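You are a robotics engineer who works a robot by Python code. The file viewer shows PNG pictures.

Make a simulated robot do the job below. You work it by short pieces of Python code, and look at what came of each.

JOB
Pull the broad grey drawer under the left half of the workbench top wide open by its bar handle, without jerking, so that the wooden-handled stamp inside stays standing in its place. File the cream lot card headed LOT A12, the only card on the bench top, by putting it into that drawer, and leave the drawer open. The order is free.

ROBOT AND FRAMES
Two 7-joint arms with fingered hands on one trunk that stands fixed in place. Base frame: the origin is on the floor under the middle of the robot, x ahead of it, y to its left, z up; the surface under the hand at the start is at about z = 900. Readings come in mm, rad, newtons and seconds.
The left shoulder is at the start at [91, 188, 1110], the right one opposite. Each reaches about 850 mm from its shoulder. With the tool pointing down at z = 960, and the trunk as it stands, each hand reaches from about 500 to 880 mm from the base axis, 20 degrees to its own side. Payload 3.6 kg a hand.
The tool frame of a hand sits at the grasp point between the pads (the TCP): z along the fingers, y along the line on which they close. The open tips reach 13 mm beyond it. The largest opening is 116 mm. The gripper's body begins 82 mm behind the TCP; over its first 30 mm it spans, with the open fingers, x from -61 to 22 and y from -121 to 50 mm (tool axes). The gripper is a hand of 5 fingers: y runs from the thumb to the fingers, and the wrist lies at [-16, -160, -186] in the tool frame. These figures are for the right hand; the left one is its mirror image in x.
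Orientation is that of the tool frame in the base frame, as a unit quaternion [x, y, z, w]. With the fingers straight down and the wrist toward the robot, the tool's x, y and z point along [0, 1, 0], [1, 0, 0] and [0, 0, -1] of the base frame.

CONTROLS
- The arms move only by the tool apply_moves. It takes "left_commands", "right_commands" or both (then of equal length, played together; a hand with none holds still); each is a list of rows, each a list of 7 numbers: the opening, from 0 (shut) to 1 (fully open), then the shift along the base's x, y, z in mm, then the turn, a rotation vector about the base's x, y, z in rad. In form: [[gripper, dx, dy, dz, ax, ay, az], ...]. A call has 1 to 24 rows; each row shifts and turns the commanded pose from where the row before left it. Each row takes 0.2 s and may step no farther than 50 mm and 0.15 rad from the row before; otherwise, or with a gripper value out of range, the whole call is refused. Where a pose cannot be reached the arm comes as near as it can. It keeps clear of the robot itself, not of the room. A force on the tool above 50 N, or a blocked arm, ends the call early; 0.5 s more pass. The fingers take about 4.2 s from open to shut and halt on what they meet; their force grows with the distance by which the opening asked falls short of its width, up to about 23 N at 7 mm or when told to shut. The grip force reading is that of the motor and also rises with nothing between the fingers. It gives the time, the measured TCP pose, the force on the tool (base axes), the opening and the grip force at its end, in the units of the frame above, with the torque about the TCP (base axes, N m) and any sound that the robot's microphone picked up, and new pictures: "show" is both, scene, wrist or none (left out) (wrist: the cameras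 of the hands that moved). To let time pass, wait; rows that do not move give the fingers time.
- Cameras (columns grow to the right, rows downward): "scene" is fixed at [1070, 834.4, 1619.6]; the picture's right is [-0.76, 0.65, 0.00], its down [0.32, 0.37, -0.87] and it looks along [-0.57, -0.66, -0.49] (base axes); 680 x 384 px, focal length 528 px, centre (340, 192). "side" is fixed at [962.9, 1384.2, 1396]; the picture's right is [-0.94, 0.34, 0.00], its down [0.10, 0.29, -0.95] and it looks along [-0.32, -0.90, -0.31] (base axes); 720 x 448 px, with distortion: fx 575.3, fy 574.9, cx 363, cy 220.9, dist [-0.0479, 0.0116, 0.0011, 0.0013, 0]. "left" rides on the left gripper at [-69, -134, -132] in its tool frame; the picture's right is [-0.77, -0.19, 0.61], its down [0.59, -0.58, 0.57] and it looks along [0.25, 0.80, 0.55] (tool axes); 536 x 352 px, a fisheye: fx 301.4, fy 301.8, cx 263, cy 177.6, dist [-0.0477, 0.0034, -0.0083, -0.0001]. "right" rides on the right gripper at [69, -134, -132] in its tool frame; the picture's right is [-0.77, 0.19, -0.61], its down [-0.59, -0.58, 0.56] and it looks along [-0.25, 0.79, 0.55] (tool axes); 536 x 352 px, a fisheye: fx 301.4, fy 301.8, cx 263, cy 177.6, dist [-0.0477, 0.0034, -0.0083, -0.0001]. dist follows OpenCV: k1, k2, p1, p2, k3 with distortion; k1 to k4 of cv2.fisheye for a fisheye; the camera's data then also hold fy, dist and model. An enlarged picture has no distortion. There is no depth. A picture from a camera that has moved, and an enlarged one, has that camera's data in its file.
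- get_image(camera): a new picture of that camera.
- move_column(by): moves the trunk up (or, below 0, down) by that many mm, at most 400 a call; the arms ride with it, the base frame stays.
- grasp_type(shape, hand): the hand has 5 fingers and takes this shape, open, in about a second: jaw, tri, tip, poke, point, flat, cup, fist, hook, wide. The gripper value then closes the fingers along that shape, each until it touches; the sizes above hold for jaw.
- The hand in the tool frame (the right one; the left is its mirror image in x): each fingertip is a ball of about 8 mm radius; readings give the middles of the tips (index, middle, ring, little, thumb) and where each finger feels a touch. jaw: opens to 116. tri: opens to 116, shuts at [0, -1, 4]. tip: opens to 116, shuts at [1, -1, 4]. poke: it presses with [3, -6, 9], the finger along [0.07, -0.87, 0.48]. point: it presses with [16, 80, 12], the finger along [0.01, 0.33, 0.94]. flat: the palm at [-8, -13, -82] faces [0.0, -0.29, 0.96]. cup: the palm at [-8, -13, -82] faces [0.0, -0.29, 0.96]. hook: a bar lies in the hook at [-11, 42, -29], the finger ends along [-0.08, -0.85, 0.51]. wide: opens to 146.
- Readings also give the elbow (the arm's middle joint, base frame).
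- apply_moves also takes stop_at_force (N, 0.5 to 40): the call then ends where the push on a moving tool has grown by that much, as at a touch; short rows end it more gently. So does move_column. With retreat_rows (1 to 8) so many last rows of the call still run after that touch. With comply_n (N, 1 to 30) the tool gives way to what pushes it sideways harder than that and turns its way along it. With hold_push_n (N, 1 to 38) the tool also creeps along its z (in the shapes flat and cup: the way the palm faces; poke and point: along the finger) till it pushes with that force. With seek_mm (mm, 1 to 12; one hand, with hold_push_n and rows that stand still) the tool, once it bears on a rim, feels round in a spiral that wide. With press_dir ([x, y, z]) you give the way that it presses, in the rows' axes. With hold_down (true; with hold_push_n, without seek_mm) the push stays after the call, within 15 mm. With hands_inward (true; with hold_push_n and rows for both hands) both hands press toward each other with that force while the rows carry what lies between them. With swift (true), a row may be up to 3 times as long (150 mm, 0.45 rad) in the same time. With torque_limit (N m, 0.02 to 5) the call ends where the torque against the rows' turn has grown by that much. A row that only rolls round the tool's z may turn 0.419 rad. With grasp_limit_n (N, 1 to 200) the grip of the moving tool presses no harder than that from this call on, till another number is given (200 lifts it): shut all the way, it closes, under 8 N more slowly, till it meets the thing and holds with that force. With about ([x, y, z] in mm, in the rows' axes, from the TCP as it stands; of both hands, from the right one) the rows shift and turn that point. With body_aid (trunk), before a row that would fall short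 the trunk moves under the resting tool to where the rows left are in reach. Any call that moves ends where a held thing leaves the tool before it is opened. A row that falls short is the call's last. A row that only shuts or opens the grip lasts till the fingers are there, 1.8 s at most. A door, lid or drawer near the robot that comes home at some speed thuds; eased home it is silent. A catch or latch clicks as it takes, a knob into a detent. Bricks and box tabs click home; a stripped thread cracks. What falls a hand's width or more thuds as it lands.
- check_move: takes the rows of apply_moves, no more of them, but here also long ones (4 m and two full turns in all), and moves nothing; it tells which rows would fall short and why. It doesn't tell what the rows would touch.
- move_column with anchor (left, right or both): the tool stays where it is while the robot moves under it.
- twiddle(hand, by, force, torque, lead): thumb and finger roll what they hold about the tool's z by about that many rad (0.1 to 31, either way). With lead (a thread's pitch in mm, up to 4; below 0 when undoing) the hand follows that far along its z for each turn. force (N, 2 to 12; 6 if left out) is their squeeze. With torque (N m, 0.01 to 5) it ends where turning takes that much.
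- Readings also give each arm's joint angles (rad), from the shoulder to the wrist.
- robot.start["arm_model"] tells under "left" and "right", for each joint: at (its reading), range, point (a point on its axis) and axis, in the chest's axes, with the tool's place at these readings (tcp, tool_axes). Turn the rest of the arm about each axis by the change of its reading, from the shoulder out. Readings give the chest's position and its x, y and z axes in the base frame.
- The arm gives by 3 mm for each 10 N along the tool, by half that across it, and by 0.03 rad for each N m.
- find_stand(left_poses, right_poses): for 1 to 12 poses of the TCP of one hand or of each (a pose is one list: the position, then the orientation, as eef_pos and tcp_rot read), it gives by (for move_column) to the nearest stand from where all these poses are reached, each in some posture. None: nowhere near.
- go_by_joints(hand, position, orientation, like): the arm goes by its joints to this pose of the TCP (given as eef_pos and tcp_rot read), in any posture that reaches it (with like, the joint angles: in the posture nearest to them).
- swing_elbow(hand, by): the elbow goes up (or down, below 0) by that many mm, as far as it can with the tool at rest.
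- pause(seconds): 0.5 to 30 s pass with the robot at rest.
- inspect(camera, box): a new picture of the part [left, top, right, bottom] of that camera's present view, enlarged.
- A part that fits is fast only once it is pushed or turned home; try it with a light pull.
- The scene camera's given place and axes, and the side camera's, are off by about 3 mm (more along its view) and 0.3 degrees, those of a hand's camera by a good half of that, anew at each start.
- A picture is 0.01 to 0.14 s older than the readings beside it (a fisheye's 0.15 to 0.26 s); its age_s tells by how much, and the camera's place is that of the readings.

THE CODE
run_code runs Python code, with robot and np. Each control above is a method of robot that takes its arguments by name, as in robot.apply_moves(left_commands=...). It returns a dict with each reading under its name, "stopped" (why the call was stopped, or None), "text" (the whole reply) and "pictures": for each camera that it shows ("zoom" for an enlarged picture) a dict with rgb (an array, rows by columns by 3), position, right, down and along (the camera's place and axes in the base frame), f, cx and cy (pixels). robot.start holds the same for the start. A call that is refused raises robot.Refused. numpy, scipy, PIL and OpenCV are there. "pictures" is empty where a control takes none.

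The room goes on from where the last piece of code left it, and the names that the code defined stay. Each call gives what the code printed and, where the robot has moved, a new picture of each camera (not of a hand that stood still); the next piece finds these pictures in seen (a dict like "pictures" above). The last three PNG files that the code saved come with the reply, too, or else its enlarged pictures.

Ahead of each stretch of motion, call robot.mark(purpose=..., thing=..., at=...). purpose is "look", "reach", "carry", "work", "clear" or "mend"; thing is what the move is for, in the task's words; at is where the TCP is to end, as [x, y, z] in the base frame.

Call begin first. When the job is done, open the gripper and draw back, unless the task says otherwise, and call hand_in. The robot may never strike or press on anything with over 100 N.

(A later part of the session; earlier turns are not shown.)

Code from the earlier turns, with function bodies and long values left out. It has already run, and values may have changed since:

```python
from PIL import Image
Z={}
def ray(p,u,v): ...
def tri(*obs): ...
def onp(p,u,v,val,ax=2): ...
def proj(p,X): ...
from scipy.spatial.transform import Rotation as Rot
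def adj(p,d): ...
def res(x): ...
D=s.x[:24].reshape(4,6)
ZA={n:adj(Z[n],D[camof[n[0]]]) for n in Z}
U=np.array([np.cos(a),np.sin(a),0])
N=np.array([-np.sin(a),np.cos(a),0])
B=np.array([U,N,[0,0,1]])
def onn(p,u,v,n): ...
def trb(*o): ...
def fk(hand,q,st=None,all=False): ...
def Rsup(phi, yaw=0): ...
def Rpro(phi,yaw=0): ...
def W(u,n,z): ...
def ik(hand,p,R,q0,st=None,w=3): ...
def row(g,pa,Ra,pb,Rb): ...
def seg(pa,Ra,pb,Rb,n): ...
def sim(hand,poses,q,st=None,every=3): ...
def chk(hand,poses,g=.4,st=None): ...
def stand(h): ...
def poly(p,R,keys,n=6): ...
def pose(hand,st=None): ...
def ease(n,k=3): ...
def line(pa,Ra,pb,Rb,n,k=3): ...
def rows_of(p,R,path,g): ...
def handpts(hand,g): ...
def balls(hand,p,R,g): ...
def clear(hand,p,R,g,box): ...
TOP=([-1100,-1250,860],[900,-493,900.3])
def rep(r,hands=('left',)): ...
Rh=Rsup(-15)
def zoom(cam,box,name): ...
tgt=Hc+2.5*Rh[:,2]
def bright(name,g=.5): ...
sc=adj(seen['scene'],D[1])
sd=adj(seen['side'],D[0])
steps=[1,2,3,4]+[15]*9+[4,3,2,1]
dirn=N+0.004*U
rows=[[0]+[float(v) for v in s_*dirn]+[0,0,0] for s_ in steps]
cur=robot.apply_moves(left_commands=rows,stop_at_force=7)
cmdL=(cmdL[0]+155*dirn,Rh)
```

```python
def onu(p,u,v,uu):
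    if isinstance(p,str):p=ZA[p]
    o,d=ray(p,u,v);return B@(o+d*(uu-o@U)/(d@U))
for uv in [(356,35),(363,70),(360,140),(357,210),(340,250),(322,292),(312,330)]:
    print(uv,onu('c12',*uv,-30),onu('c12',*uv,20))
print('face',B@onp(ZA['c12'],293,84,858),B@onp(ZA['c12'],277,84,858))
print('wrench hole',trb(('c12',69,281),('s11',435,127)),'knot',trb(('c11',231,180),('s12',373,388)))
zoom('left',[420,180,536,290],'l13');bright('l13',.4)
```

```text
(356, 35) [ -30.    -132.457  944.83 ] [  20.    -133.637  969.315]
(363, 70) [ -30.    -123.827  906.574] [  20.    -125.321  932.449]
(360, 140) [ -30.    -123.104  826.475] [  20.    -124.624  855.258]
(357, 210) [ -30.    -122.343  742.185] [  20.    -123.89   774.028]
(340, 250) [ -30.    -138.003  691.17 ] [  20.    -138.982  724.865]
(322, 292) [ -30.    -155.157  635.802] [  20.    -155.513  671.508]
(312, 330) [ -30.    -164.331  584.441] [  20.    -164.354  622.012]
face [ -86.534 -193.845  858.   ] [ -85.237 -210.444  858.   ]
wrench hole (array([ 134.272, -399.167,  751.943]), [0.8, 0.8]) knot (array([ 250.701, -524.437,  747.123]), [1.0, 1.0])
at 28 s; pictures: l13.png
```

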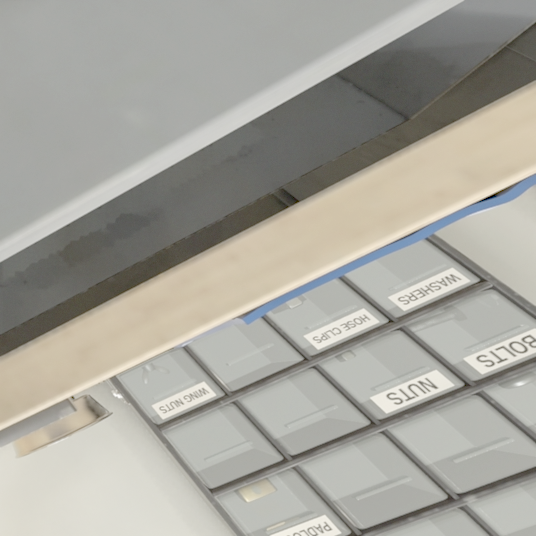

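```python
print(onu('l13',409,120,785),onu('l13',409,120,775),onu('s11',321,306,790),onu('s11',321,387,790),onu('c12',270,108,-72),onu('c12',265,176,-72))
print('stamp',B@onp(ZA['s12'],238,347,748),B@onp(ZA['s12'],308,301,748),B@onp(ZA['s12'],184,338,748))
print(chk('left',[(cmdL[0]+k*N,Rh) for k in(20,45,80)],0))
```

```text
[ 785.    -713.024  833.46 ] [ 775.    -693.113  835.198] [ 790.    -214.969  831.598] [ 790.    -217.376  744.565] [ -72.    -216.738  836.495] [ -72.    -220.601  753.514]
stamp [ 235.114 -596.832  748.   ] [ 175.472 -598.336  748.   ] [ 235.91 -622.66  748.  ]
every row is in reach
at 28 s; pictures: scene, side
```

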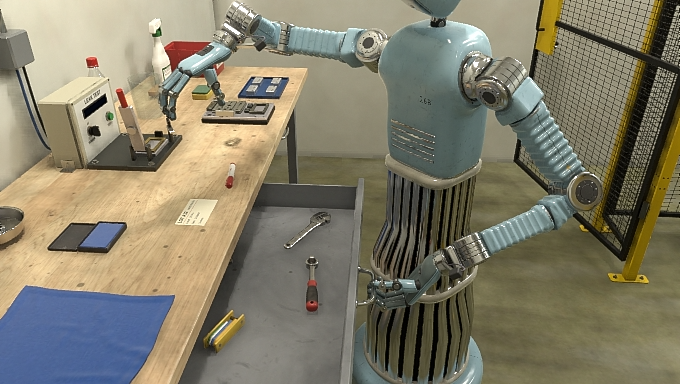

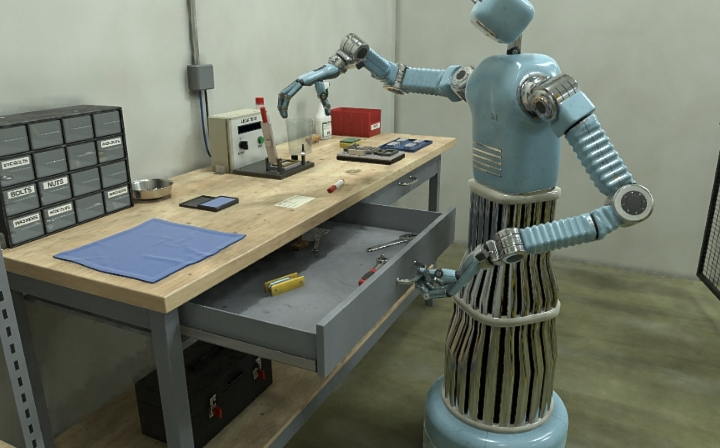

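```python
robot.mark(purpose='work',thing='broad grey drawer, pulled open by its bar handle',at=[float(v) for v in cmdL[0]+45*N])
steps=[1,2]+[3]*13+[2,1]
rows=[[0]+[float(v) for v in s_*dirn]+[0,0,0] for s_ in steps]
cur=robot.apply_moves(left_commands=rows,stop_at_force=5);rep(cur);print(sum(steps))
zoom('scene',[335,150,425,280],'c14');zoom('side',[270,205,360,265],'s14');bright('s14',.6)
```

```text
t 31.6 stopped None
left unz [ 355.4 -110.3  801.7] z [-0.004 -0.967  0.256] y [ 0.003 -0.256 -0.967] F [ 1.9 -4.9  0.7] M [0.11, -0.07, 0.01] gap 7.0 grip 22.8
  q [-0.468, 0.764, -0.291, 1.967, 1.499, -0.428, 1.97] elb [ 220.  341. 1037.]
  tips [[362.8, -116.9, 791.7], [346.7, -116.9, 791.0], [328.3, -113.5, 787.6], [311.8, -95.7, 788.8], [354.5, -110.0, 810.1]]
   left_touch [[-8.0, 7.5, 0.8], [10.5, 6.9, 1.2], [27.3, 8.6, 0.6], None, [0.4, -2.8, -0.8]]
   left joints allow a turn about the tool's z of [2.094, -1.571]
45
at 32 s; pictures: scene, left, side, c14.png, s14.png
```

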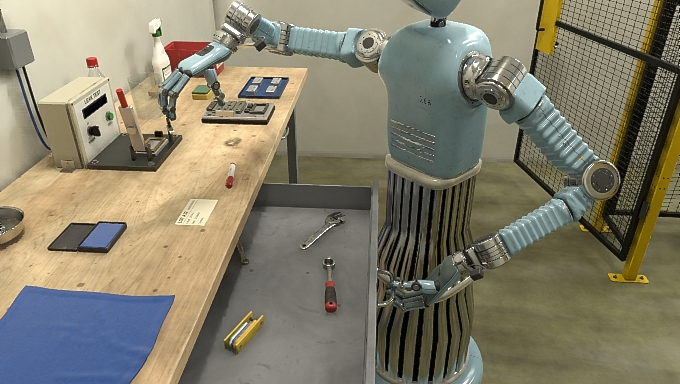

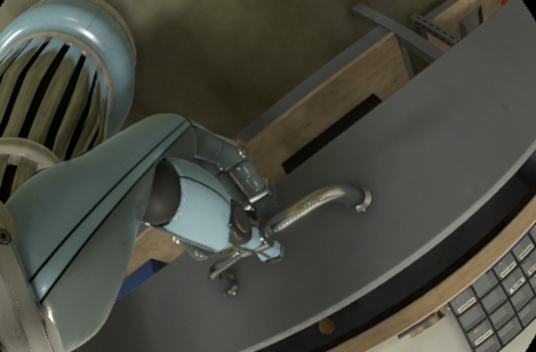

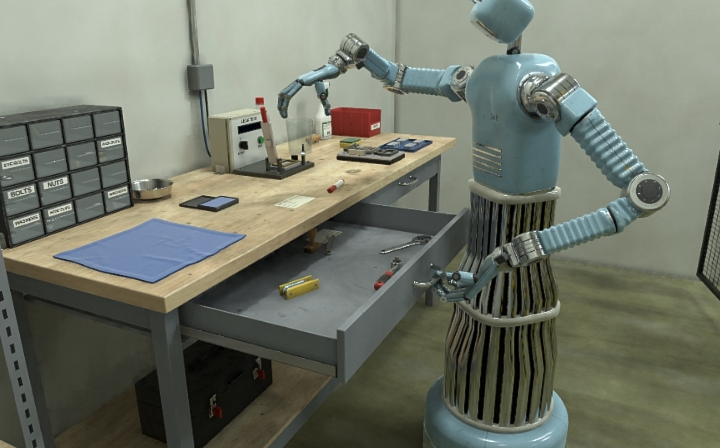

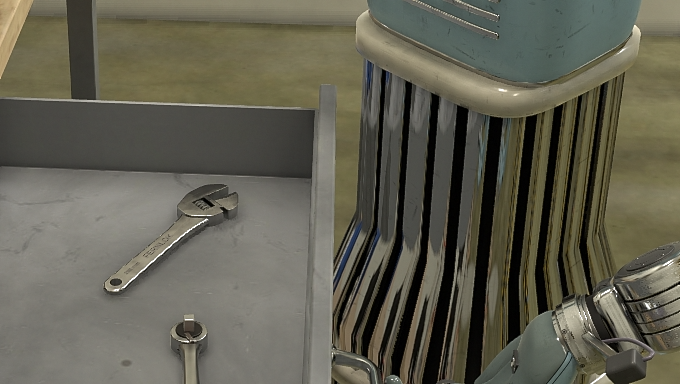

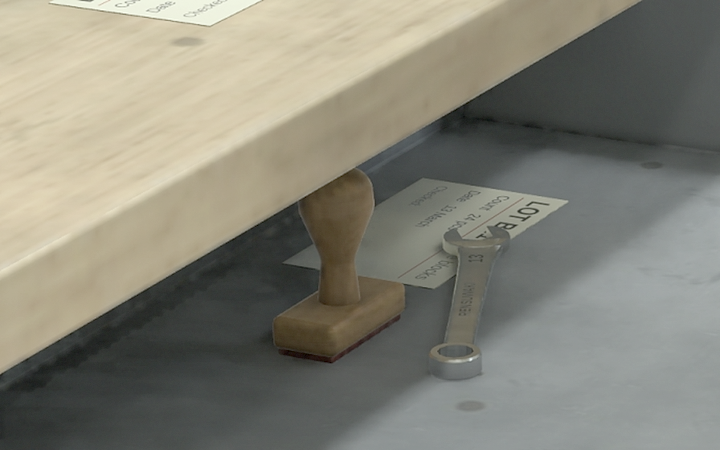

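```python
from scipy.interpolate import PchipInterpolator,CubicSpline
from scipy.spatial.transform import Slerp
cmdL=(cmdL[0]+45*dirn,Rh);print(B@cmdL[0])
def curve(keys,n,k=3,kind=CubicSpline):
    Pp=np.array([p for p,R in keys]);s=np.r_[0,np.cumsum(np.linalg.norm(np.diff(Pp,axis=0),axis=1))];s/=s[-1]
    f=kind(s,Pp);sl=Slerp(s,Rot.from_matrix([R for p,R in keys]))
    return [(f(t),sl(min(t,1)).as_matrix()) for t in ease(n,k)]
Rc=Rsup(0,-15);pinch=W(212,-473,900.6);prep=pinch-55*Rc[:,2]
keysL=[cmdL,(W(359,-84,797),Rh),(W(372,-72,820),Rsup(-16,-3)),(W(392,-88,900),Rsup(-18,-10)),(W(385,-160,958),Rsup(-15,-15)),(W(320,-280,945),Rsup(-7,-15)),(W(250,-370,910),Rsup(-2,-15)),(prep,Rc)]
pathL=curve(keysL,23,4,PchipInterpolator)
FRONT=([-86,-166,742],[798,-147,858]);BAR=([290,-147,794],[418,-102,806])
for p,R in pathL:print((B@p).round(0),[round(clear('left',p,R,.25,b)) for b in(FRONT,BAR,TOP)])
rowsL=[[.25,0,0,0,0,0,0]]+rows_of(*cmdL,pathL,.25)
Rr=Rpro(90,81);pr,RR=pose('right');abv=W(210,-637,926)
pathR=line(pr,RR,abv,Rr,23,4)
rowsR=[[1,0,0,0,0,0,0]]+rows_of(pr,RR,pathR,np.maximum(.42,np.linspace(1,.25,24)[1:]))
print(robot.check_move(left_commands=rowsL,right_commands=rowsR)['text'])
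# with the slide and the pinch appended
kl=keysL[1:]+[(prep,Rc),(prep,Rc),(pinch,Rc)]
kr=line(pr,RR,abv,Rr,7,1)+[(W(210,-637,913),Rr),(W(210,-514,913),Rr),(W(210,-514,913),Rr)]
print(robot.check_move(left_commands=rows_of(*cmdL,kl,.25),right_commands=rows_of(pr,RR,kr,.42))['text'])
sc=adj(seen['scene'],D[1])
for nm,uv in [('ratchet head',(329,264)),('ratchet end',(331,310)),('wrench end',(303,248)),('hex a',(262,322)),('hex b',(251,316)),('hex c',(235,352)),('hex d',(226,348)),('ring',(245,262))]:print(nm,(B@onp(sc,*uv,755)).round(0))
```

```text
[ 354.8   -107.915  800.947]
[ 355. -101.  799.] [27, 8, 382]
[356. -89. 797.] [39, 9, 394]
[364. -79. 801.] [49, 10, 403]
[372. -72. 823.] [55, 10, 405]
[378. -75. 851.] [52, 13, 399]
[385. -82. 880.] [45, 21, 391]
[393. -90. 904.] [42, 33, 382]
[ 396. -107.  928.] [32, 44, 365]
[ 392. -133.  948.] [32, 62, 340]
[ 385. -159.  958.] [22, 72, 316]
[ 376. -182.  957.] [20, 72, 293]
[ 364. -208.  955.] [21, 77, 268]
[ 350. -234.  952.] [32, 86, 242]
[ 334. -259.  949.] [47, 97, 217]
[ 318. -283.  944.] [53, 108, 193]
[ 301. -305.  937.] [62, 115, 172]
[ 284. -326.  928.] [72, 122, 150]
[ 267. -347.  918.] [83, 132, 129]
[ 251. -369.  910.] [99, 146, 108]
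[ 240. -388.  906.] [115, 162, 89]
[ 233. -404.  903.] [130, 176, 74]
[ 228. -415.  901.] [139, 185, 63]
[ 226. -420.  901.] [144, 190, 58]
every row is in reach
left fingertips at the last pose, as now bent (base frame): [[467.0, -138.0, 890.0], [452.0, -147.0, 890.0], [434.0, -151.0, 888.0], [411.0, -146.0, 893.0], [459.0, -140.0, 910.0]]
right fingertips at the last pose, as now bent (base frame): [[647.0, -255.0, 922.0], [658.0, -271.0, 922.0], [669.0, -285.0, 926.0], [678.0, -298.0, 946.0], [545.0, -341.0, 922.0]]
every row is in reach
left fingertips at the last pose, as now bent (base frame): [[494.0, -186.0, 890.0], [480.0, -194.0, 890.0], [461.0, -199.0, 888.0], [439.0, -193.0, 893.0], [486.0, -188.0, 910.0]]
right fingertips at the last pose, as now bent (base frame): [[559.0, -168.0, 909.0], [570.0, -184.0, 909.0], [581.0, -198.0, 914.0], [590.0, -211.0, 934.0], [457.0, -254.0, 910.0]]
ratchet head [ 216. -275.  755.]
ratchet end [ 394. -254.  755.]
wrench end [ 148. -355.  755.]
hex a [ 447. -410.  755.]
hex b [ 429. -440.  755.]
hex c [ 542. -450.  755.]
hex d [ 532. -472.  755.]
ring [ 224. -502.  755.]
at 32 s; pictures: scene, side
```

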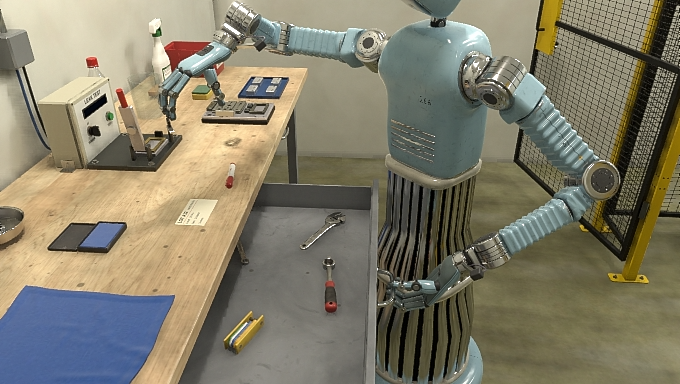

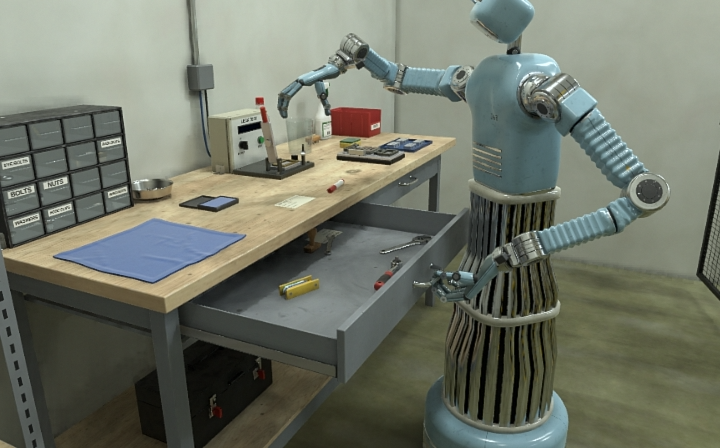

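```python
back=(W(358,-62,797),Rh)
rows1=[[.25,0,0,0,0,0,0]]+rows_of(*cmdL,line(*cmdL,*back,4,2),.25)
keysL=[back,(W(374,-60,845),Rsup(-16,-4)),(W(392,-82,912),Rsup(-18,-10)),(W(385,-160,965),Rsup(-15,-15)),(W(320,-280,948),Rsup(-7,-15)),(W(250,-370,910),Rsup(-2,-15)),(prep,Rc)]
pathL=curve(keysL,21,3,PchipInterpolator)
print([min(round(clear('left',p,R,.25,b)) for b in(FRONT,BAR,TOP)) for p,R in pathL])
rowsL=rows_of(*back,pathL,.25)
pathR=line(pr,RR,abv,Rr,21,3)
rowsR=rows_of(pr,RR,pathR,np.maximum(.42,np.linspace(1,.25,22)[1:]))
t=robot.check_move(left_commands=[row(.25,*cmdL,*back)]+rowsL,right_commands=[[1,0,0,0,0,0,0]]+rowsR)['text'];print(t.split('\n')[0])
if t.startswith('every'):
    robot.mark(purpose='clear',thing='bar handle of the grey drawer',at=[float(v) for v in back[0]])
    cur=robot.apply_moves(left_commands=rows1);rep(cur)
    if cur['stopped'] is None:
        robot.mark(purpose='reach',thing='cream lot card LOT A12',at=[float(v) for v in W(210,-637,913)])
        cur=robot.apply_moves(left_commands=rowsL,right_commands=rowsR);rep(cur,('left','right'))
        cmdL=(prep,Rc);cmdR=(abv,Rr)
        zoom('scene',[160,160,300,250],'c15');zoom('left',[170,150,400,352],'l15');zoom('right',[130,130,370,352],'r15')
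```

```text
[24, 24, 26, 26, 39, 46, 40, 36, 28, 26, 29, 40, 52, 58, 67, 76, 89, 98, 78, 65, 58]
every row is in reach
t 34.8 stopped None
left unz [356.5 -63.7 799.3] z [-0.005 -0.966  0.257] y [ 0.002 -0.258 -0.966] F [-0.9  0.2 -0.6] M [0.03, -0.01, -0.04] gap 26.5 grip 0.0
  q [-0.586, 0.761, -0.182, 1.937, 1.751, -0.499, 1.682] elb [ 197.  360. 1051.]
  tips [[364.2, -73.8, 779.3], [346.7, -74.4, 779.5], [330.2, -67.9, 776.7], [313.4, -53.5, 770.4], [355.8, -60.9, 822.6]]
   left joints allow a turn about the tool's z of [0.524, -1.571]
t 39.5 stopped None
left unz [ 224.8 -421.2  900.9] z [-0.266 -0.964  0.001] y [-0.002 -0.001 -1.   ] F [-0.1  0.5 -0.6] M [0.01, 0.02, -0.02] gap 26.5 grip 0.0
  q [0.335, 0.063, -0.553, 1.899, 0.44, -1.372, 2.862] elb [238.  28. 947.]
  tips [[230.9, -427.7, 879.0], [213.9, -423.7, 879.0], [199.8, -412.6, 878.0], [187.6, -393.3, 875.8], [223.4, -424.2, 924.1]]
right unz [ 209.4 -635.5  927. ] z [ 0.004  0.006 -1.   ] y [ 0.987 -0.158  0.004] F [ 0.2  0.8 -0.1] M [0.04, -0.01, 0.02] gap 50.4 grip 0.1
  q [0.552, 1.04, -0.394, 1.391, 1.545, -0.862, -0.581] elb [-178. -448. 1115.]
  tips [[242.9, -632.0, 921.9], [239.9, -650.4, 922.2], [238.2, -667.2, 928.3], [237.7, -684.3, 943.3], [177.5, -630.9, 922.4]]
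   left joints allow a turn about the tool's z of [1.396, -1.92]
   right joints allow a turn about the tool's z of [0.175, -0.524]
at 39 s; pictures: scene, right, left, side, c15.png, l15.png, r15.png
```

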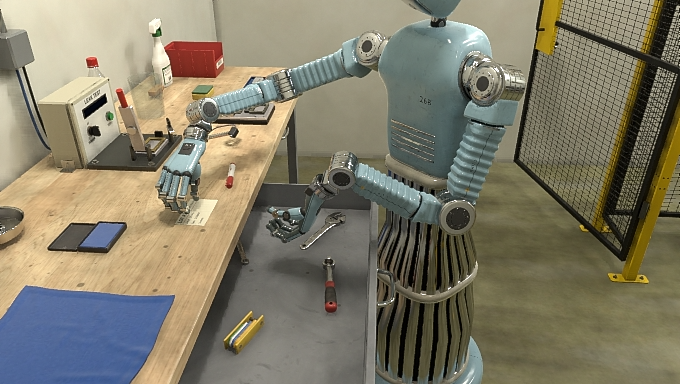

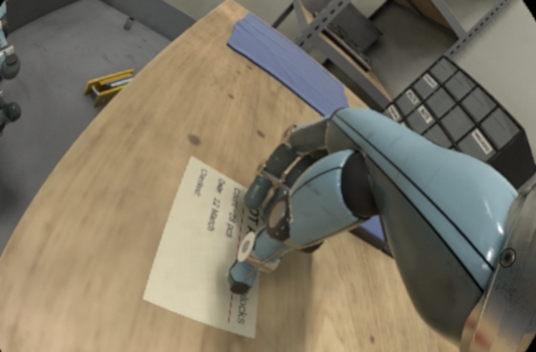

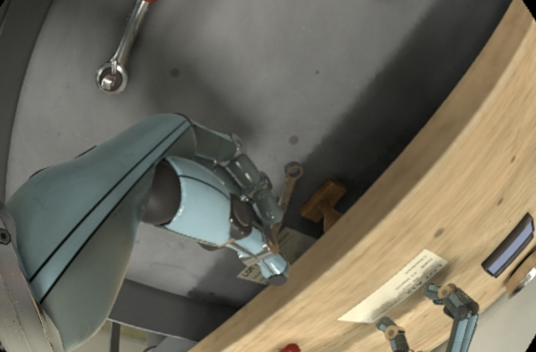

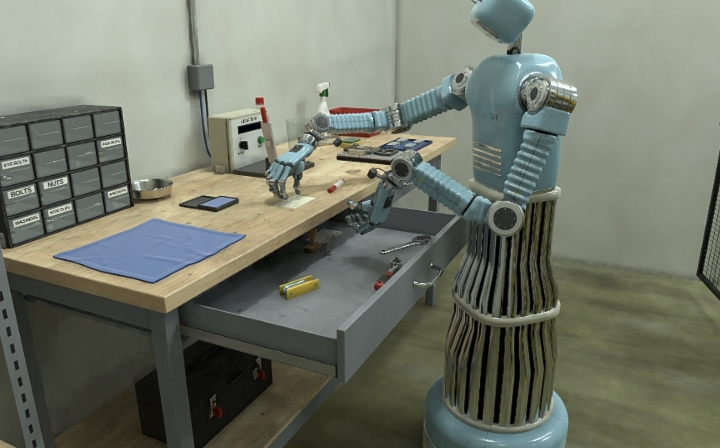

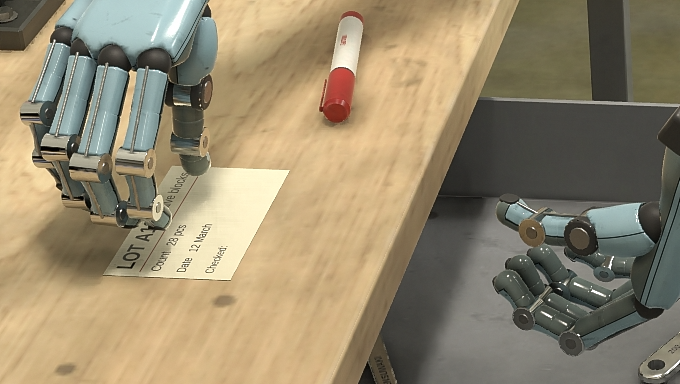

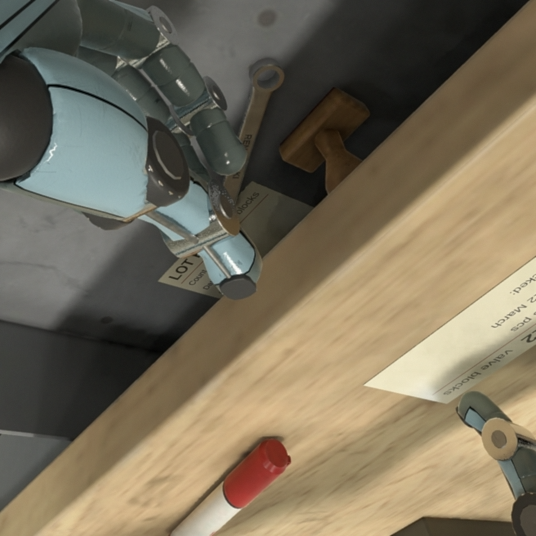

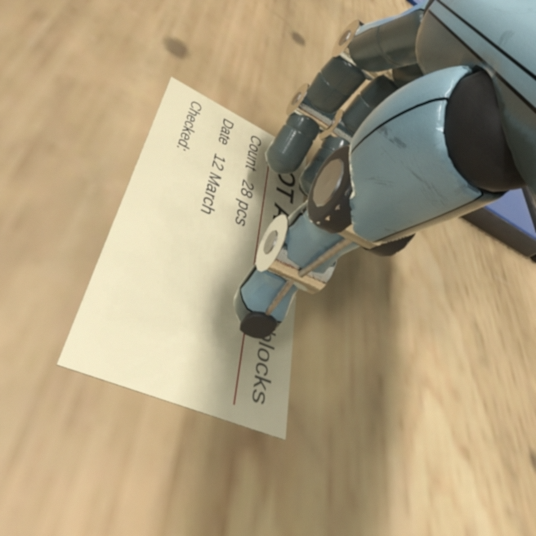

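```python
print(trb(('r15',57,365),('l15',364,385),('c15',290,171)),trb(('r15',172,77),('c15',231,279)),trb(('r15',286,438),('r1',431,334),('c2',259,75)))
print('edge',B@onp(Z['l15'],536,2,865),B@onp(Z['l15'],0,510,865),B@onp(Z['l15'],536,88,900),B@onp(Z['l15'],70,520,900))
st_=[(1.2,-4),(1,-4),(.3,-2.5),(0,-1.5)]+[(0,-.8)]*8
rowsR=[[.42]+[float(v) for v in W(0,a_,b_)]+[0,0,0] for a_,b_ in st_]
cur=robot.apply_moves(right_commands=rowsR,stop_at_force=3);rep(cur,('right',))
```

```text
(array([ 146.05 , -579.707,  901.432]), [0.5, 2.2, 2.0]) (array([ 274.084, -579.692,  901.075]), [0.2, 0.2]) (array([ 147.304, -656.399,  900.689]), [0.4, 0.4, 0.2])
edge [ 340.631 -500.569  865.   ] [-124.938 -494.499  865.   ] [ 317.617 -492.499  900.   ] [ -41.781 -504.896  900.   ]
t 41.6 stopped stopped in row 8 (right hand): the force on the tool changed by as much as was asked; the commanded pose now lies on the row's line, as far along as the tool got
right unz [ 209.7 -634.8  914.8] z [ 0.004  0.006 -1.   ] y [ 0.987 -0.158  0.004] F [-0.4 -1.1  1.3] M [0.04, -0.04, 0.01] gap 47.5 grip 0.1
  q [0.541, 1.019, -0.4, 1.377, 1.538, -0.845, -0.599] elb [-177. -441. 1109.]
  tips [[242.7, -630.8, 910.8], [240.3, -649.7, 910.0], [238.6, -666.6, 916.1], [238.0, -683.6, 931.1], [178.5, -630.3, 909.6]]
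   right_touch [[13.1, 30.8, 12.6], None, None, None, None]
   right joints allow a turn about the tool's z of [0.175, -0.524]
   stopped in row 8 (right hand) the force on the tool changed by as much as was asked; the commanded pose now lies on the row's line, as far along as the tool got
at 42 s; pictures: scene, right, left, side
```

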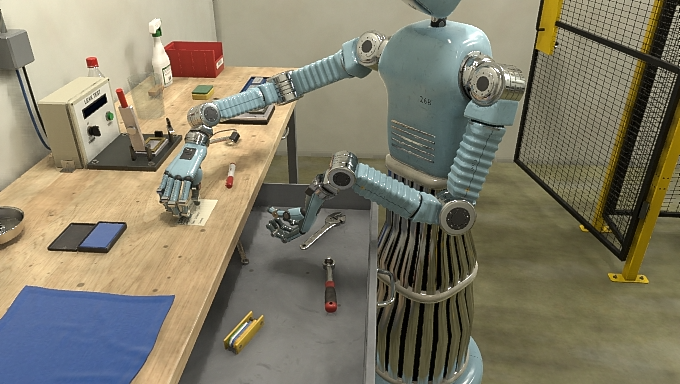

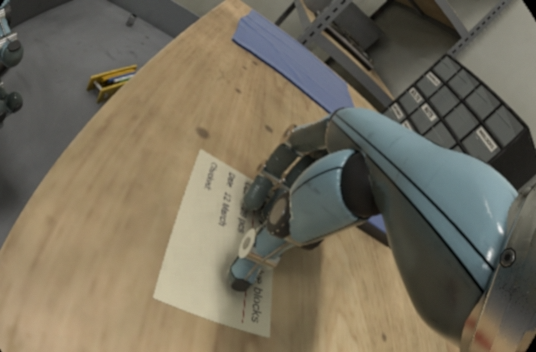

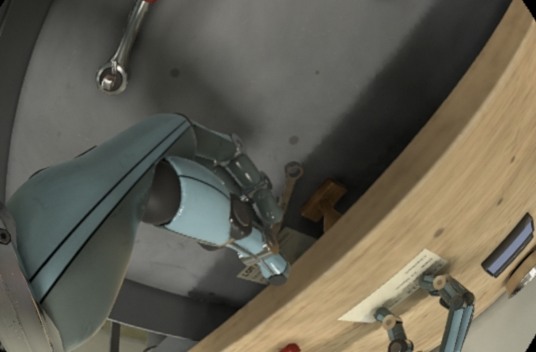

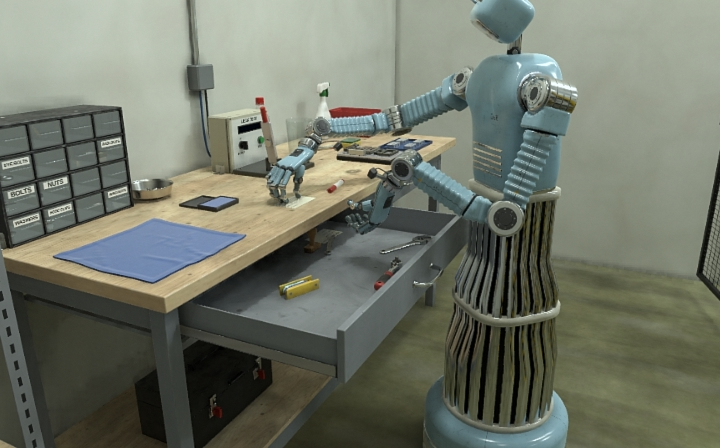

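```python
robot.mark(purpose='work',thing='cream lot card LOT A12, slid out over the bench edge',at=[float(v) for v in W(210,-513,914)])
cur=robot.apply_moves(right_commands=[[.42,0,0,0,0,0,0]]*3,hold_push_n=6);rep(cur,('right',))
tc=cur.get('right_touch')
if tc and tc[4] is not None and (tc[0] is not None or tc[1] is not None):
    steps=[2,4,7,9,9,9,9,9,9,7,4,2]
    cur=robot.apply_moves(right_commands=[[.42]+[float(v) for v in s_*N]+[0,0,0] for s_ in steps],hold_push_n=6);rep(cur,('right',))
zoom('scene',[160,160,300,250],'c16');zoom('left',[270,190,490,352],'l16');zoom('right',[100,100,370,352],'r16');
```

```text
t 42.5 stopped None
right unz [ 209.7 -635.1  914.4] z [ 0.007  0.004 -1.   ] y [ 0.988 -0.156  0.006] F [-0.9  0.9  4. ] M [0.09, -0.06, 0.04] gap 48.2 grip 0.0
  q [0.539, 1.018, -0.398, 1.374, 1.543, -0.841, -0.607] elb [-177. -441. 1109.]
  tips [[242.6, -630.9, 910.4], [238.9, -650.6, 909.6], [238.5, -666.8, 915.9], [238.0, -683.8, 930.8], [176.6, -630.4, 908.7]]
   left_mean force [-0.1, 0.05, -0.23]
   right_mean force [-0.7, 0.84, 3.36]
   right_touch [[13.0, 30.4, 12.6], [-15.0, 28.9, 12.6], None, None, [-0.4, -32.7, 12.5]]
   right joints allow a turn about the tool's z of [0.175, -0.524]
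t 45.2 stopped None
right unz [ 209.5 -556.7  913.6] z [ 0.012  0.002 -1.   ] y [ 0.987 -0.161  0.012] F [ 0.8 -2.1  5.3] M [0.11, -0.08, -0.06] gap 48.7 grip 0.0
  q [0.387, 1.084, -0.408, 1.738, 1.312, -0.757, -0.253] elb [-214. -426. 1105.]
  tips [[242.5, -552.7, 909.8], [239.5, -571.1, 909.8], [238.2, -588.5, 915.3], [237.5, -605.5, 930.3], [176.5, -551.9, 907.7]]
   right_touch [[13.6, 30.8, 13.0], None, None, None, [-0.5, -32.9, 13.0]]
   right joints allow a turn about the tool's z of [2.793, -1.222]
at 45 s; pictures: scene, right, left, side, c16.png, l16.png, r16.png
```

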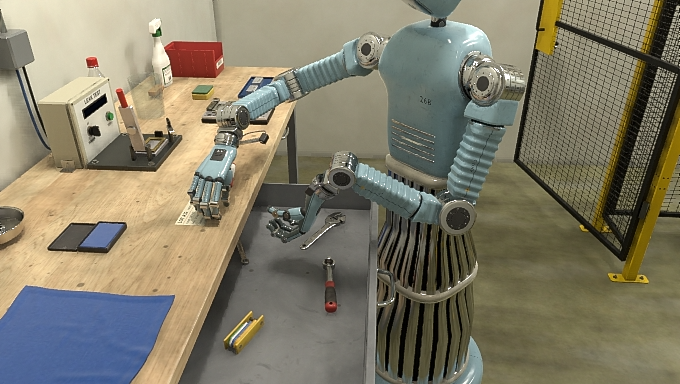

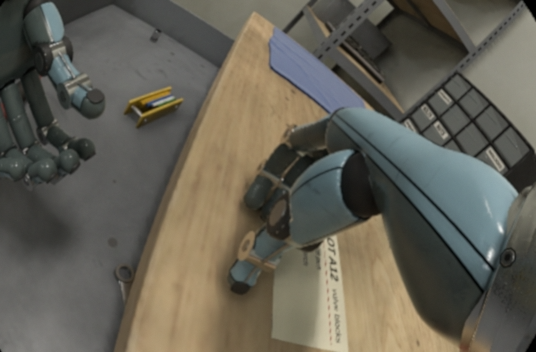

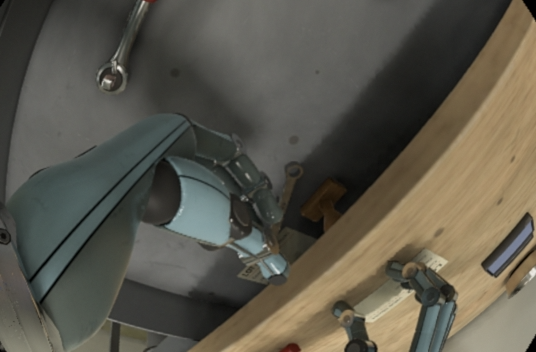

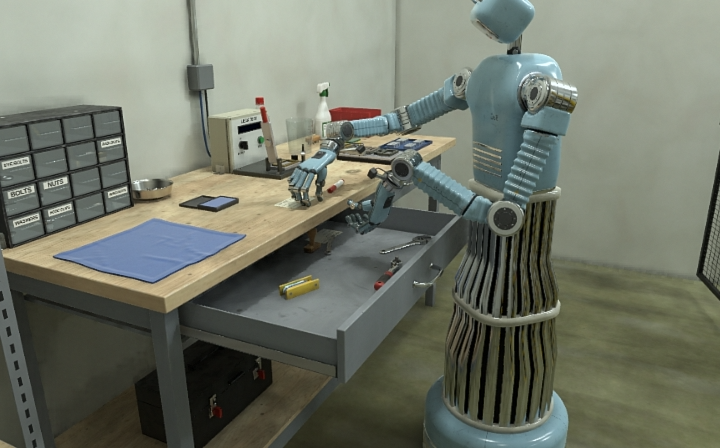

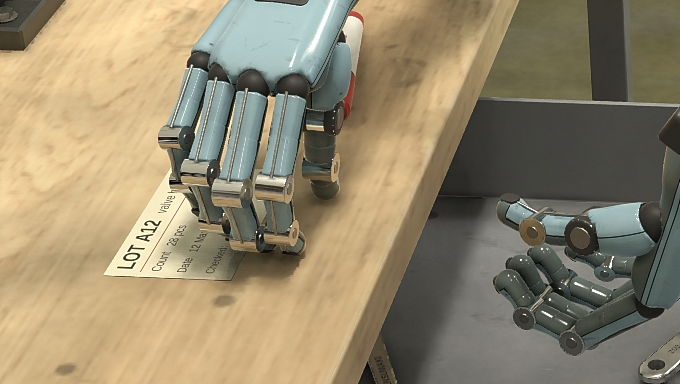

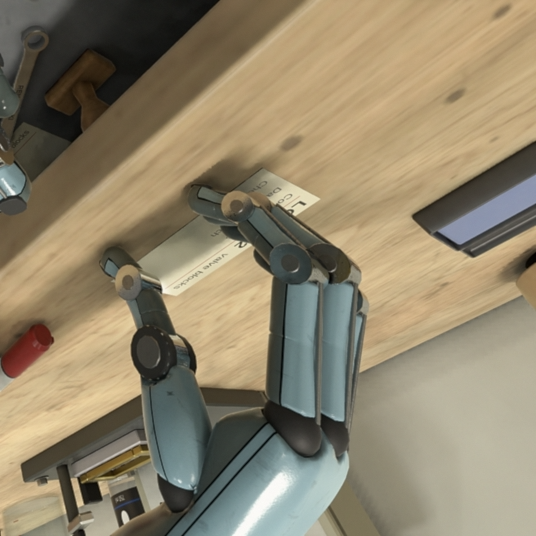

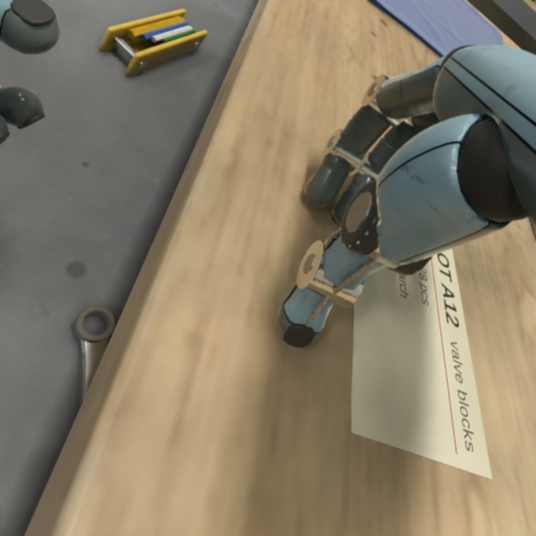

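```python
print(B@onp(Z['r16'],351,433,901),B@onp(Z['r16'],492,478,901),B@onp(ZA['c16'],103,275,900.3),B@onp(ZA['c16'],231,279,900.3))
print(cur['right_fingertips']);print(cur['text'])
zoom('side',[285,180,335,212],'s17');zoom('scene',[200,200,240,230],'c17');zoom('scene',[258,198,300,245],'c18');
```

```text
[ 145.762 -581.397  901.   ] [ 146.872 -658.051  901.   ] [ 274.552 -655.74   900.3  ] [ 272.988 -579.964  900.3  ]
[[9.2, 31.9, 4.2], [-9.4, 31.9, 4.1], [-26.8, 33.5, -1.4], [-43.6, 35.7, -16.4], [-0.6, -33.4, 5.5]]
time_s: 45.2
left_eef_pos: [456.5, -138.8, 901.1]
left_tcp_rot: [0.182, -0.683, 0.684, -0.18]
left_ft_force: [1.2, 0.2, 0.7]
left_moment: [0.0, -0.02, -0.01]
left_finger_gap: 26.5
left_grip_force: 0.1
left_shape: jaw
left_fingertips: [[-7.7, 21.9, 4.6], [9.8, 21.9, 5.3], [26.3, 22.9, -1.7], [43.2, 25.2, -17.1], [0.6, -23.2, 3.3]]
left_joint angles: [0.335, 0.063, -0.553, 1.901, 0.44, -1.372, 2.862]
left_elbow: [148.2, 188.2, 947.0]
right_eef_pos: [541.8, -245.5, 913.6]
right_tcp_rot: [0.456, 0.89, 0.006, 0.001]
right_ft_force: [2.1, -0.9, 5.3]
right_moment: [0.11, -0.08, -0.06]
right_finger_gap: 48.7
right_grip_force: 0.0
right_shape: jaw
right_fingertips: [[9.2, 31.9, 4.2], [-9.4, 31.9, 4.1], [-26.8, 33.5, -1.4], [-43.6, 35.7, -16.4], [-0.6, -33.4, 5.5]]
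right_touch: [[13.6, 30.8, 13.0], -, -, -, [-0.5, -32.9, 13.0]]
right_joint angles: [0.387, 1.084, -0.408, 1.738, 1.312, -0.757, -0.253]
right_elbow: [149.5, -452.6, 1105.2]
right joints allow a turn about the tool's z of: [2.793, -1.222]
trunk travel left (down, up): [-435.0, 327.0]
chest position: [17.7, -0.1, 1242.3]
chest axes: [[0.9983, -0.0001, -0.0583], [0.0001, 1.0, 0.0003], [0.0583, -0.0003, 0.9983]]
at 45 s; pictures: s17.png, c17.png, c18.png
```

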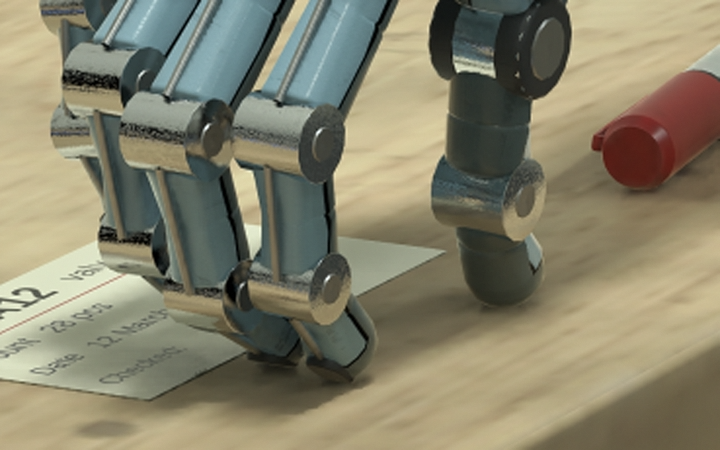

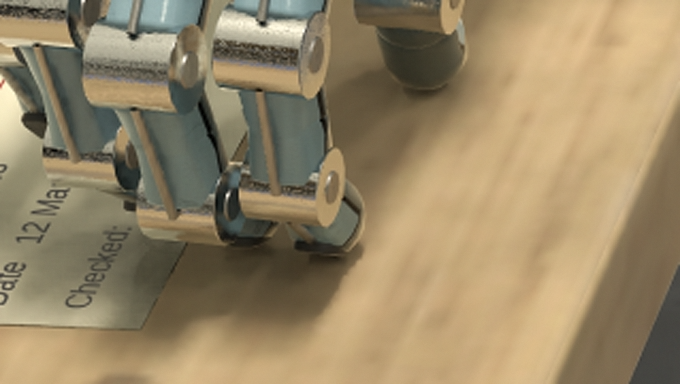

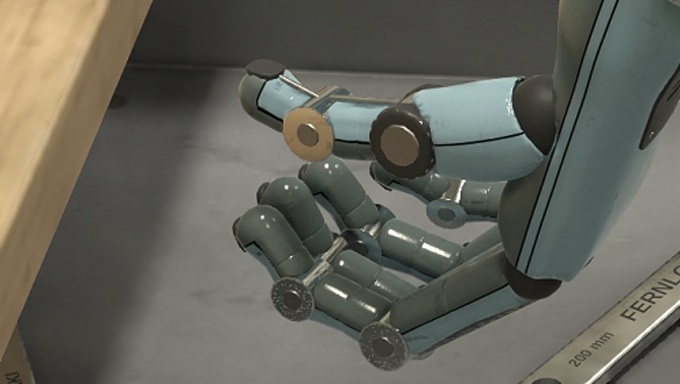

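```python
pr,RR=pose('right')
Rr2=Rpro(86,81);th=np.array([0,-33,5.3])
start=(pr-[0,0,1.5],Rr)
tcp_for=lambda tip,R:tip-R@th
keys=[start,(start[0]+W(2,-6,9),Rpro(89.5,81)),(tcp_for(W(192,-595,921),Rpro(87.5,81)),Rpro(87.5,81)),(tcp_for(W(203,-626,917),Rr2),Rr2),(tcp_for(W(204,-631,911.5),Rr2),Rr2)]
rowsR=rows_of(*start,curve(keys,9,3,PchipInterpolator),.42)
robot.mark(purpose='mend',thing='cream lot card LOT A12, which stayed behind under the fingernails',at=[float(v) for v in keys[-1][0]-[0,0,3]])
cur=robot.apply_moves(right_commands=rowsR);rep(cur,('right',))
robot.mark(purpose='work',thing='cream lot card LOT A12, slid out over the bench edge',at=[float(v) for v in keys[-1][0]+W(0,122,-3)])
cur=robot.apply_moves(right_commands=[[.42,0,0,0,0,0,0]]*3,hold_push_n=5,press_dir=[0,0,-1]);rep(cur,('right',))
tc=cur.get('right_touch')
if tc and tc[4] is not None and tc[0] is None and tc[1] is None:
    steps=[1,3,5,7,8,7,5,3,1]
    cur=robot.apply_moves(right_commands=[[.42]+[float(v) for v in s_*N]+[0,0,0] for s_ in steps],hold_push_n=5,press_dir=[0,0,-1]);rep(cur,('right',))
zoom('scene',[160,160,300,250],'c19');zoom('right',[100,100,370,352],'r19');
```

```text
t 47.4 stopped None
right unz [ 236.1 -633.1  916.1] z [ 0.07  -0.007 -0.998] y [ 0.986 -0.153  0.07 ] F [-1.1  0.2 -0.2] M [0.04, 0.03, -0.01] gap 48.8 grip 0.0
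  q [0.559, 0.963, -0.391, 1.351, 1.534, -0.801, -0.63] elb [-161. -441. 1096.]
  tips [[269.1, -628.6, 913.7], [266.4, -647.3, 914.2], [264.9, -664.7, 919.7], [263.5, -681.5, 934.8], [203.5, -628.6, 908.3]]
   right joints allow a turn about the tool's z of [0.175, -0.524]
t 48.3 stopped None
right unz [ 237.3 -633.4  913.4] z [ 0.068 -0.009 -0.998] y [ 0.986 -0.154  0.069] F [-0.4  0.4  4.6] M [-0.04, 0.14, -0.03] gap 48.8 grip 0.0
  q [0.56, 0.958, -0.393, 1.342, 1.532, -0.799, -0.635] elb [-161. -441. 1096.]
  tips [[270.3, -629.0, 910.9], [267.6, -647.7, 911.5], [266.1, -665.1, 917.1], [264.6, -681.9, 932.2], [204.7, -628.9, 905.6]]
   left_mean force [-0.05, 0.03, -0.07]
   right_mean force [-0.02, -0.09, 2.95]
   right_touch [None, None, None, None, [0.0, -33.8, 10.6]]
   right joints allow a turn about the tool's z of [0.175, -0.524]
t 50.3 stopped None
right unz [ 237.  -594.4  915.3] z [ 0.069 -0.011 -0.998] y [ 0.986 -0.154  0.07 ] F [-0.4 -1.6  5.1] M [-0.13, 0.14, 0.05] gap 47.8 grip 0.0
  q [0.482, 0.995, -0.407, 1.534, 1.419, -0.747, -0.456] elb [-183. -436. 1094.]
  tips [[270.1, -590.0, 912.8], [267.3, -608.6, 913.4], [265.8, -626.0, 919.0], [264.3, -642.8, 934.2], [204.4, -589.9, 907.5]]
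   right_touch [None, None, None, None, [0.1, -33.3, 11.2]]
   right joints allow a turn about the tool's z of [0.0, -0.873]
at 50 s; pictures: scene, right, side, c19.png, r19.png
```

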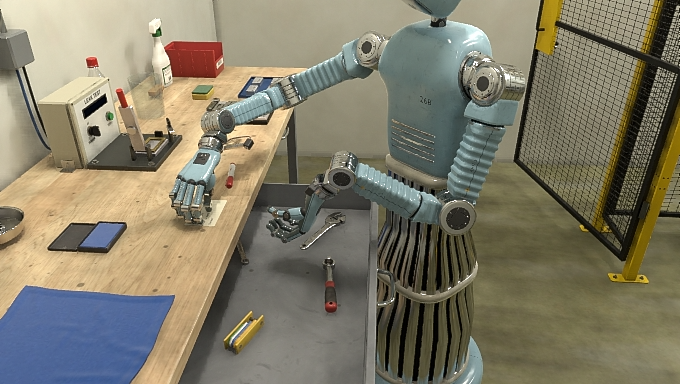

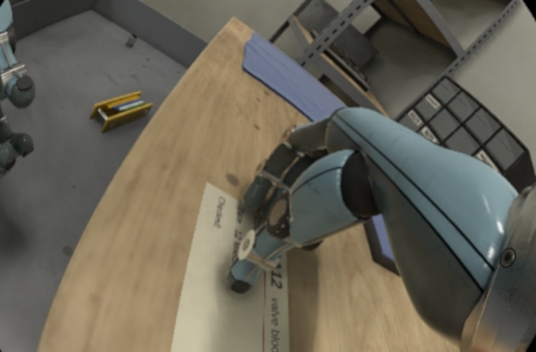

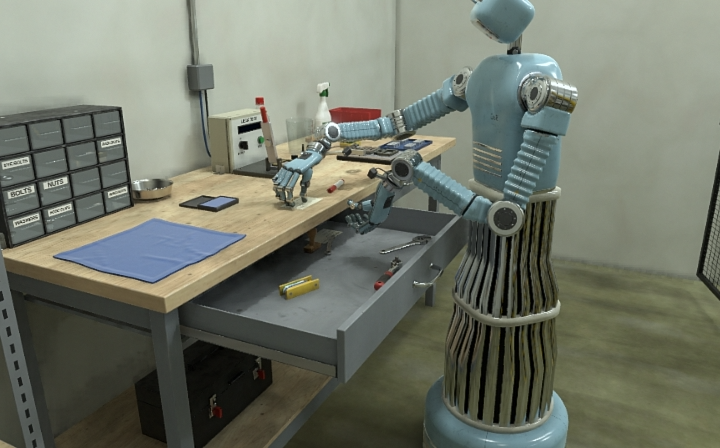

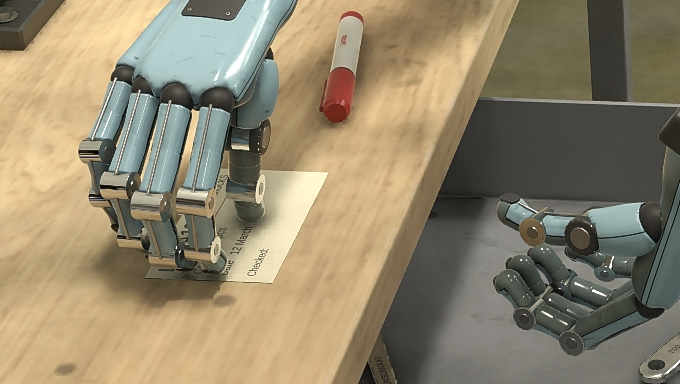

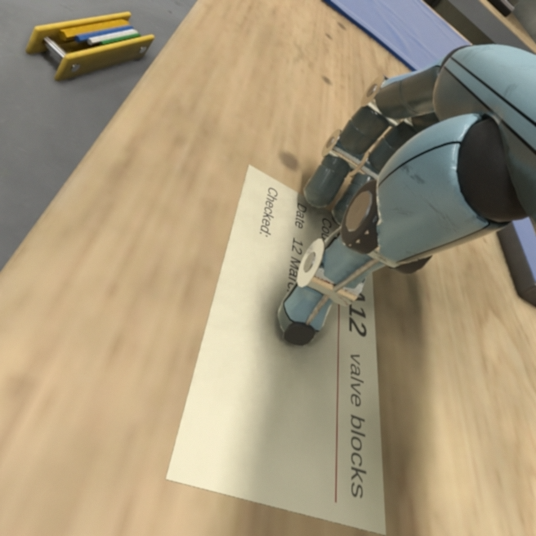

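```python
c1_=trb(('c19',273,283),('r19',249,165))[0];c2_=trb(('c19',328,173),('r19',166,479))[0]
print(c1_,c2_,'edge',B@onp(Z['r19'],198,0,899),B@onp(Z['r19'],0,270,899),B@onp(Z['r16'],268,0,899),B@onp(Z['r16'],52,536,899))
need=-459.5-(c1_[1]+c2_[1])/2;print(need)
assert 70<need<86
steps=np.diff(np.r_[0,ease(13,3)])*need
cur=robot.apply_moves(right_commands=[[.42]+[float(v) for v in s_*N]+[0,0,0] for s_ in steps],hold_push_n=5,press_dir=[0,0,-1],hold_down=True);rep(cur,('right','left'))
zoom('scene',[190,170,310,250],'c20');zoom('right',[60,60,370,352],'r20');zoom('left',[190,130,420,352],'l20');
```

```text
[ 274.039 -555.272  899.646] [ 146.761 -555.983  899.264] edge [ 390.661 -495.498  899.   ] [ 182.795 -495.202  899.   ] [ 406.965 -496.513  899.   ] [ 104.955 -497.118  899.   ]
96.12730003993397
Traceback (most recent call last):
  File "code31", line 4, in <module>
    assert 70<need<86
           ^^^^^^^^^^
AssertionError
at 50 s; pictures: none, as the robot has not moved
```

```python
robot.mark(purpose='work',thing='cream lot card LOT A12, slid out over the bench edge',at=[float(v) for v in W(237,-508,915)])
steps=[6,14,23,23,14,6]
cur=robot.apply_moves(right_commands=[[.42]+[float(v) for v in s_*N]+[0,0,0] for s_ in steps],hold_push_n=4,press_dir=[0,0,-1]);rep(cur,('right','left'))
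zoom('scene',[190,170,310,250],'c20');zoom('right',[60,60,370,352],'r20');zoom('left',[190,130,420,352],'l20');
```

```text
t 52.0 stopped None
right unz [ 237.  -509.   914.8] z [ 0.069 -0.011 -0.998] y [ 0.986 -0.154  0.07 ] F [-0.5 -0.6  5.2] M [-0.1, 0.09, 0.03] gap 49.3 grip 0.2
  q [0.342, 1.012, -0.412, 1.883, 1.093, -0.738, -0.07] elb [-215. -415. 1084.]
  tips [[270.1, -504.5, 912.3], [267.3, -523.2, 912.9], [265.8, -540.6, 918.5], [264.3, -557.4, 933.7], [204.4, -504.5, 907.0]]
left unz [ 224.8 -420.8  901.1] z [-0.266 -0.964  0.001] y [-0.002 -0.001 -1.   ] F [ 0.2 -0.6  0.4] M [0.03, 0.01, -0.01] gap 26.5 grip 0.1
  q [0.335, 0.063, -0.553, 1.901, 0.44, -1.374, 2.862] elb [238.  28. 947.]
  tips [[230.9, -427.3, 879.2], [213.9, -423.3, 879.2], [199.8, -412.2, 878.2], [187.6, -392.8, 876.0], [223.4, -423.8, 924.3]]
   right_touch [None, None, None, None, [0.0, -33.8, 11.1]]
   right joints allow a turn about the tool's z of [1.92, -1.571]
at 52 s; pictures: scene, right, side, c20.png, r20.png, l20.png
```

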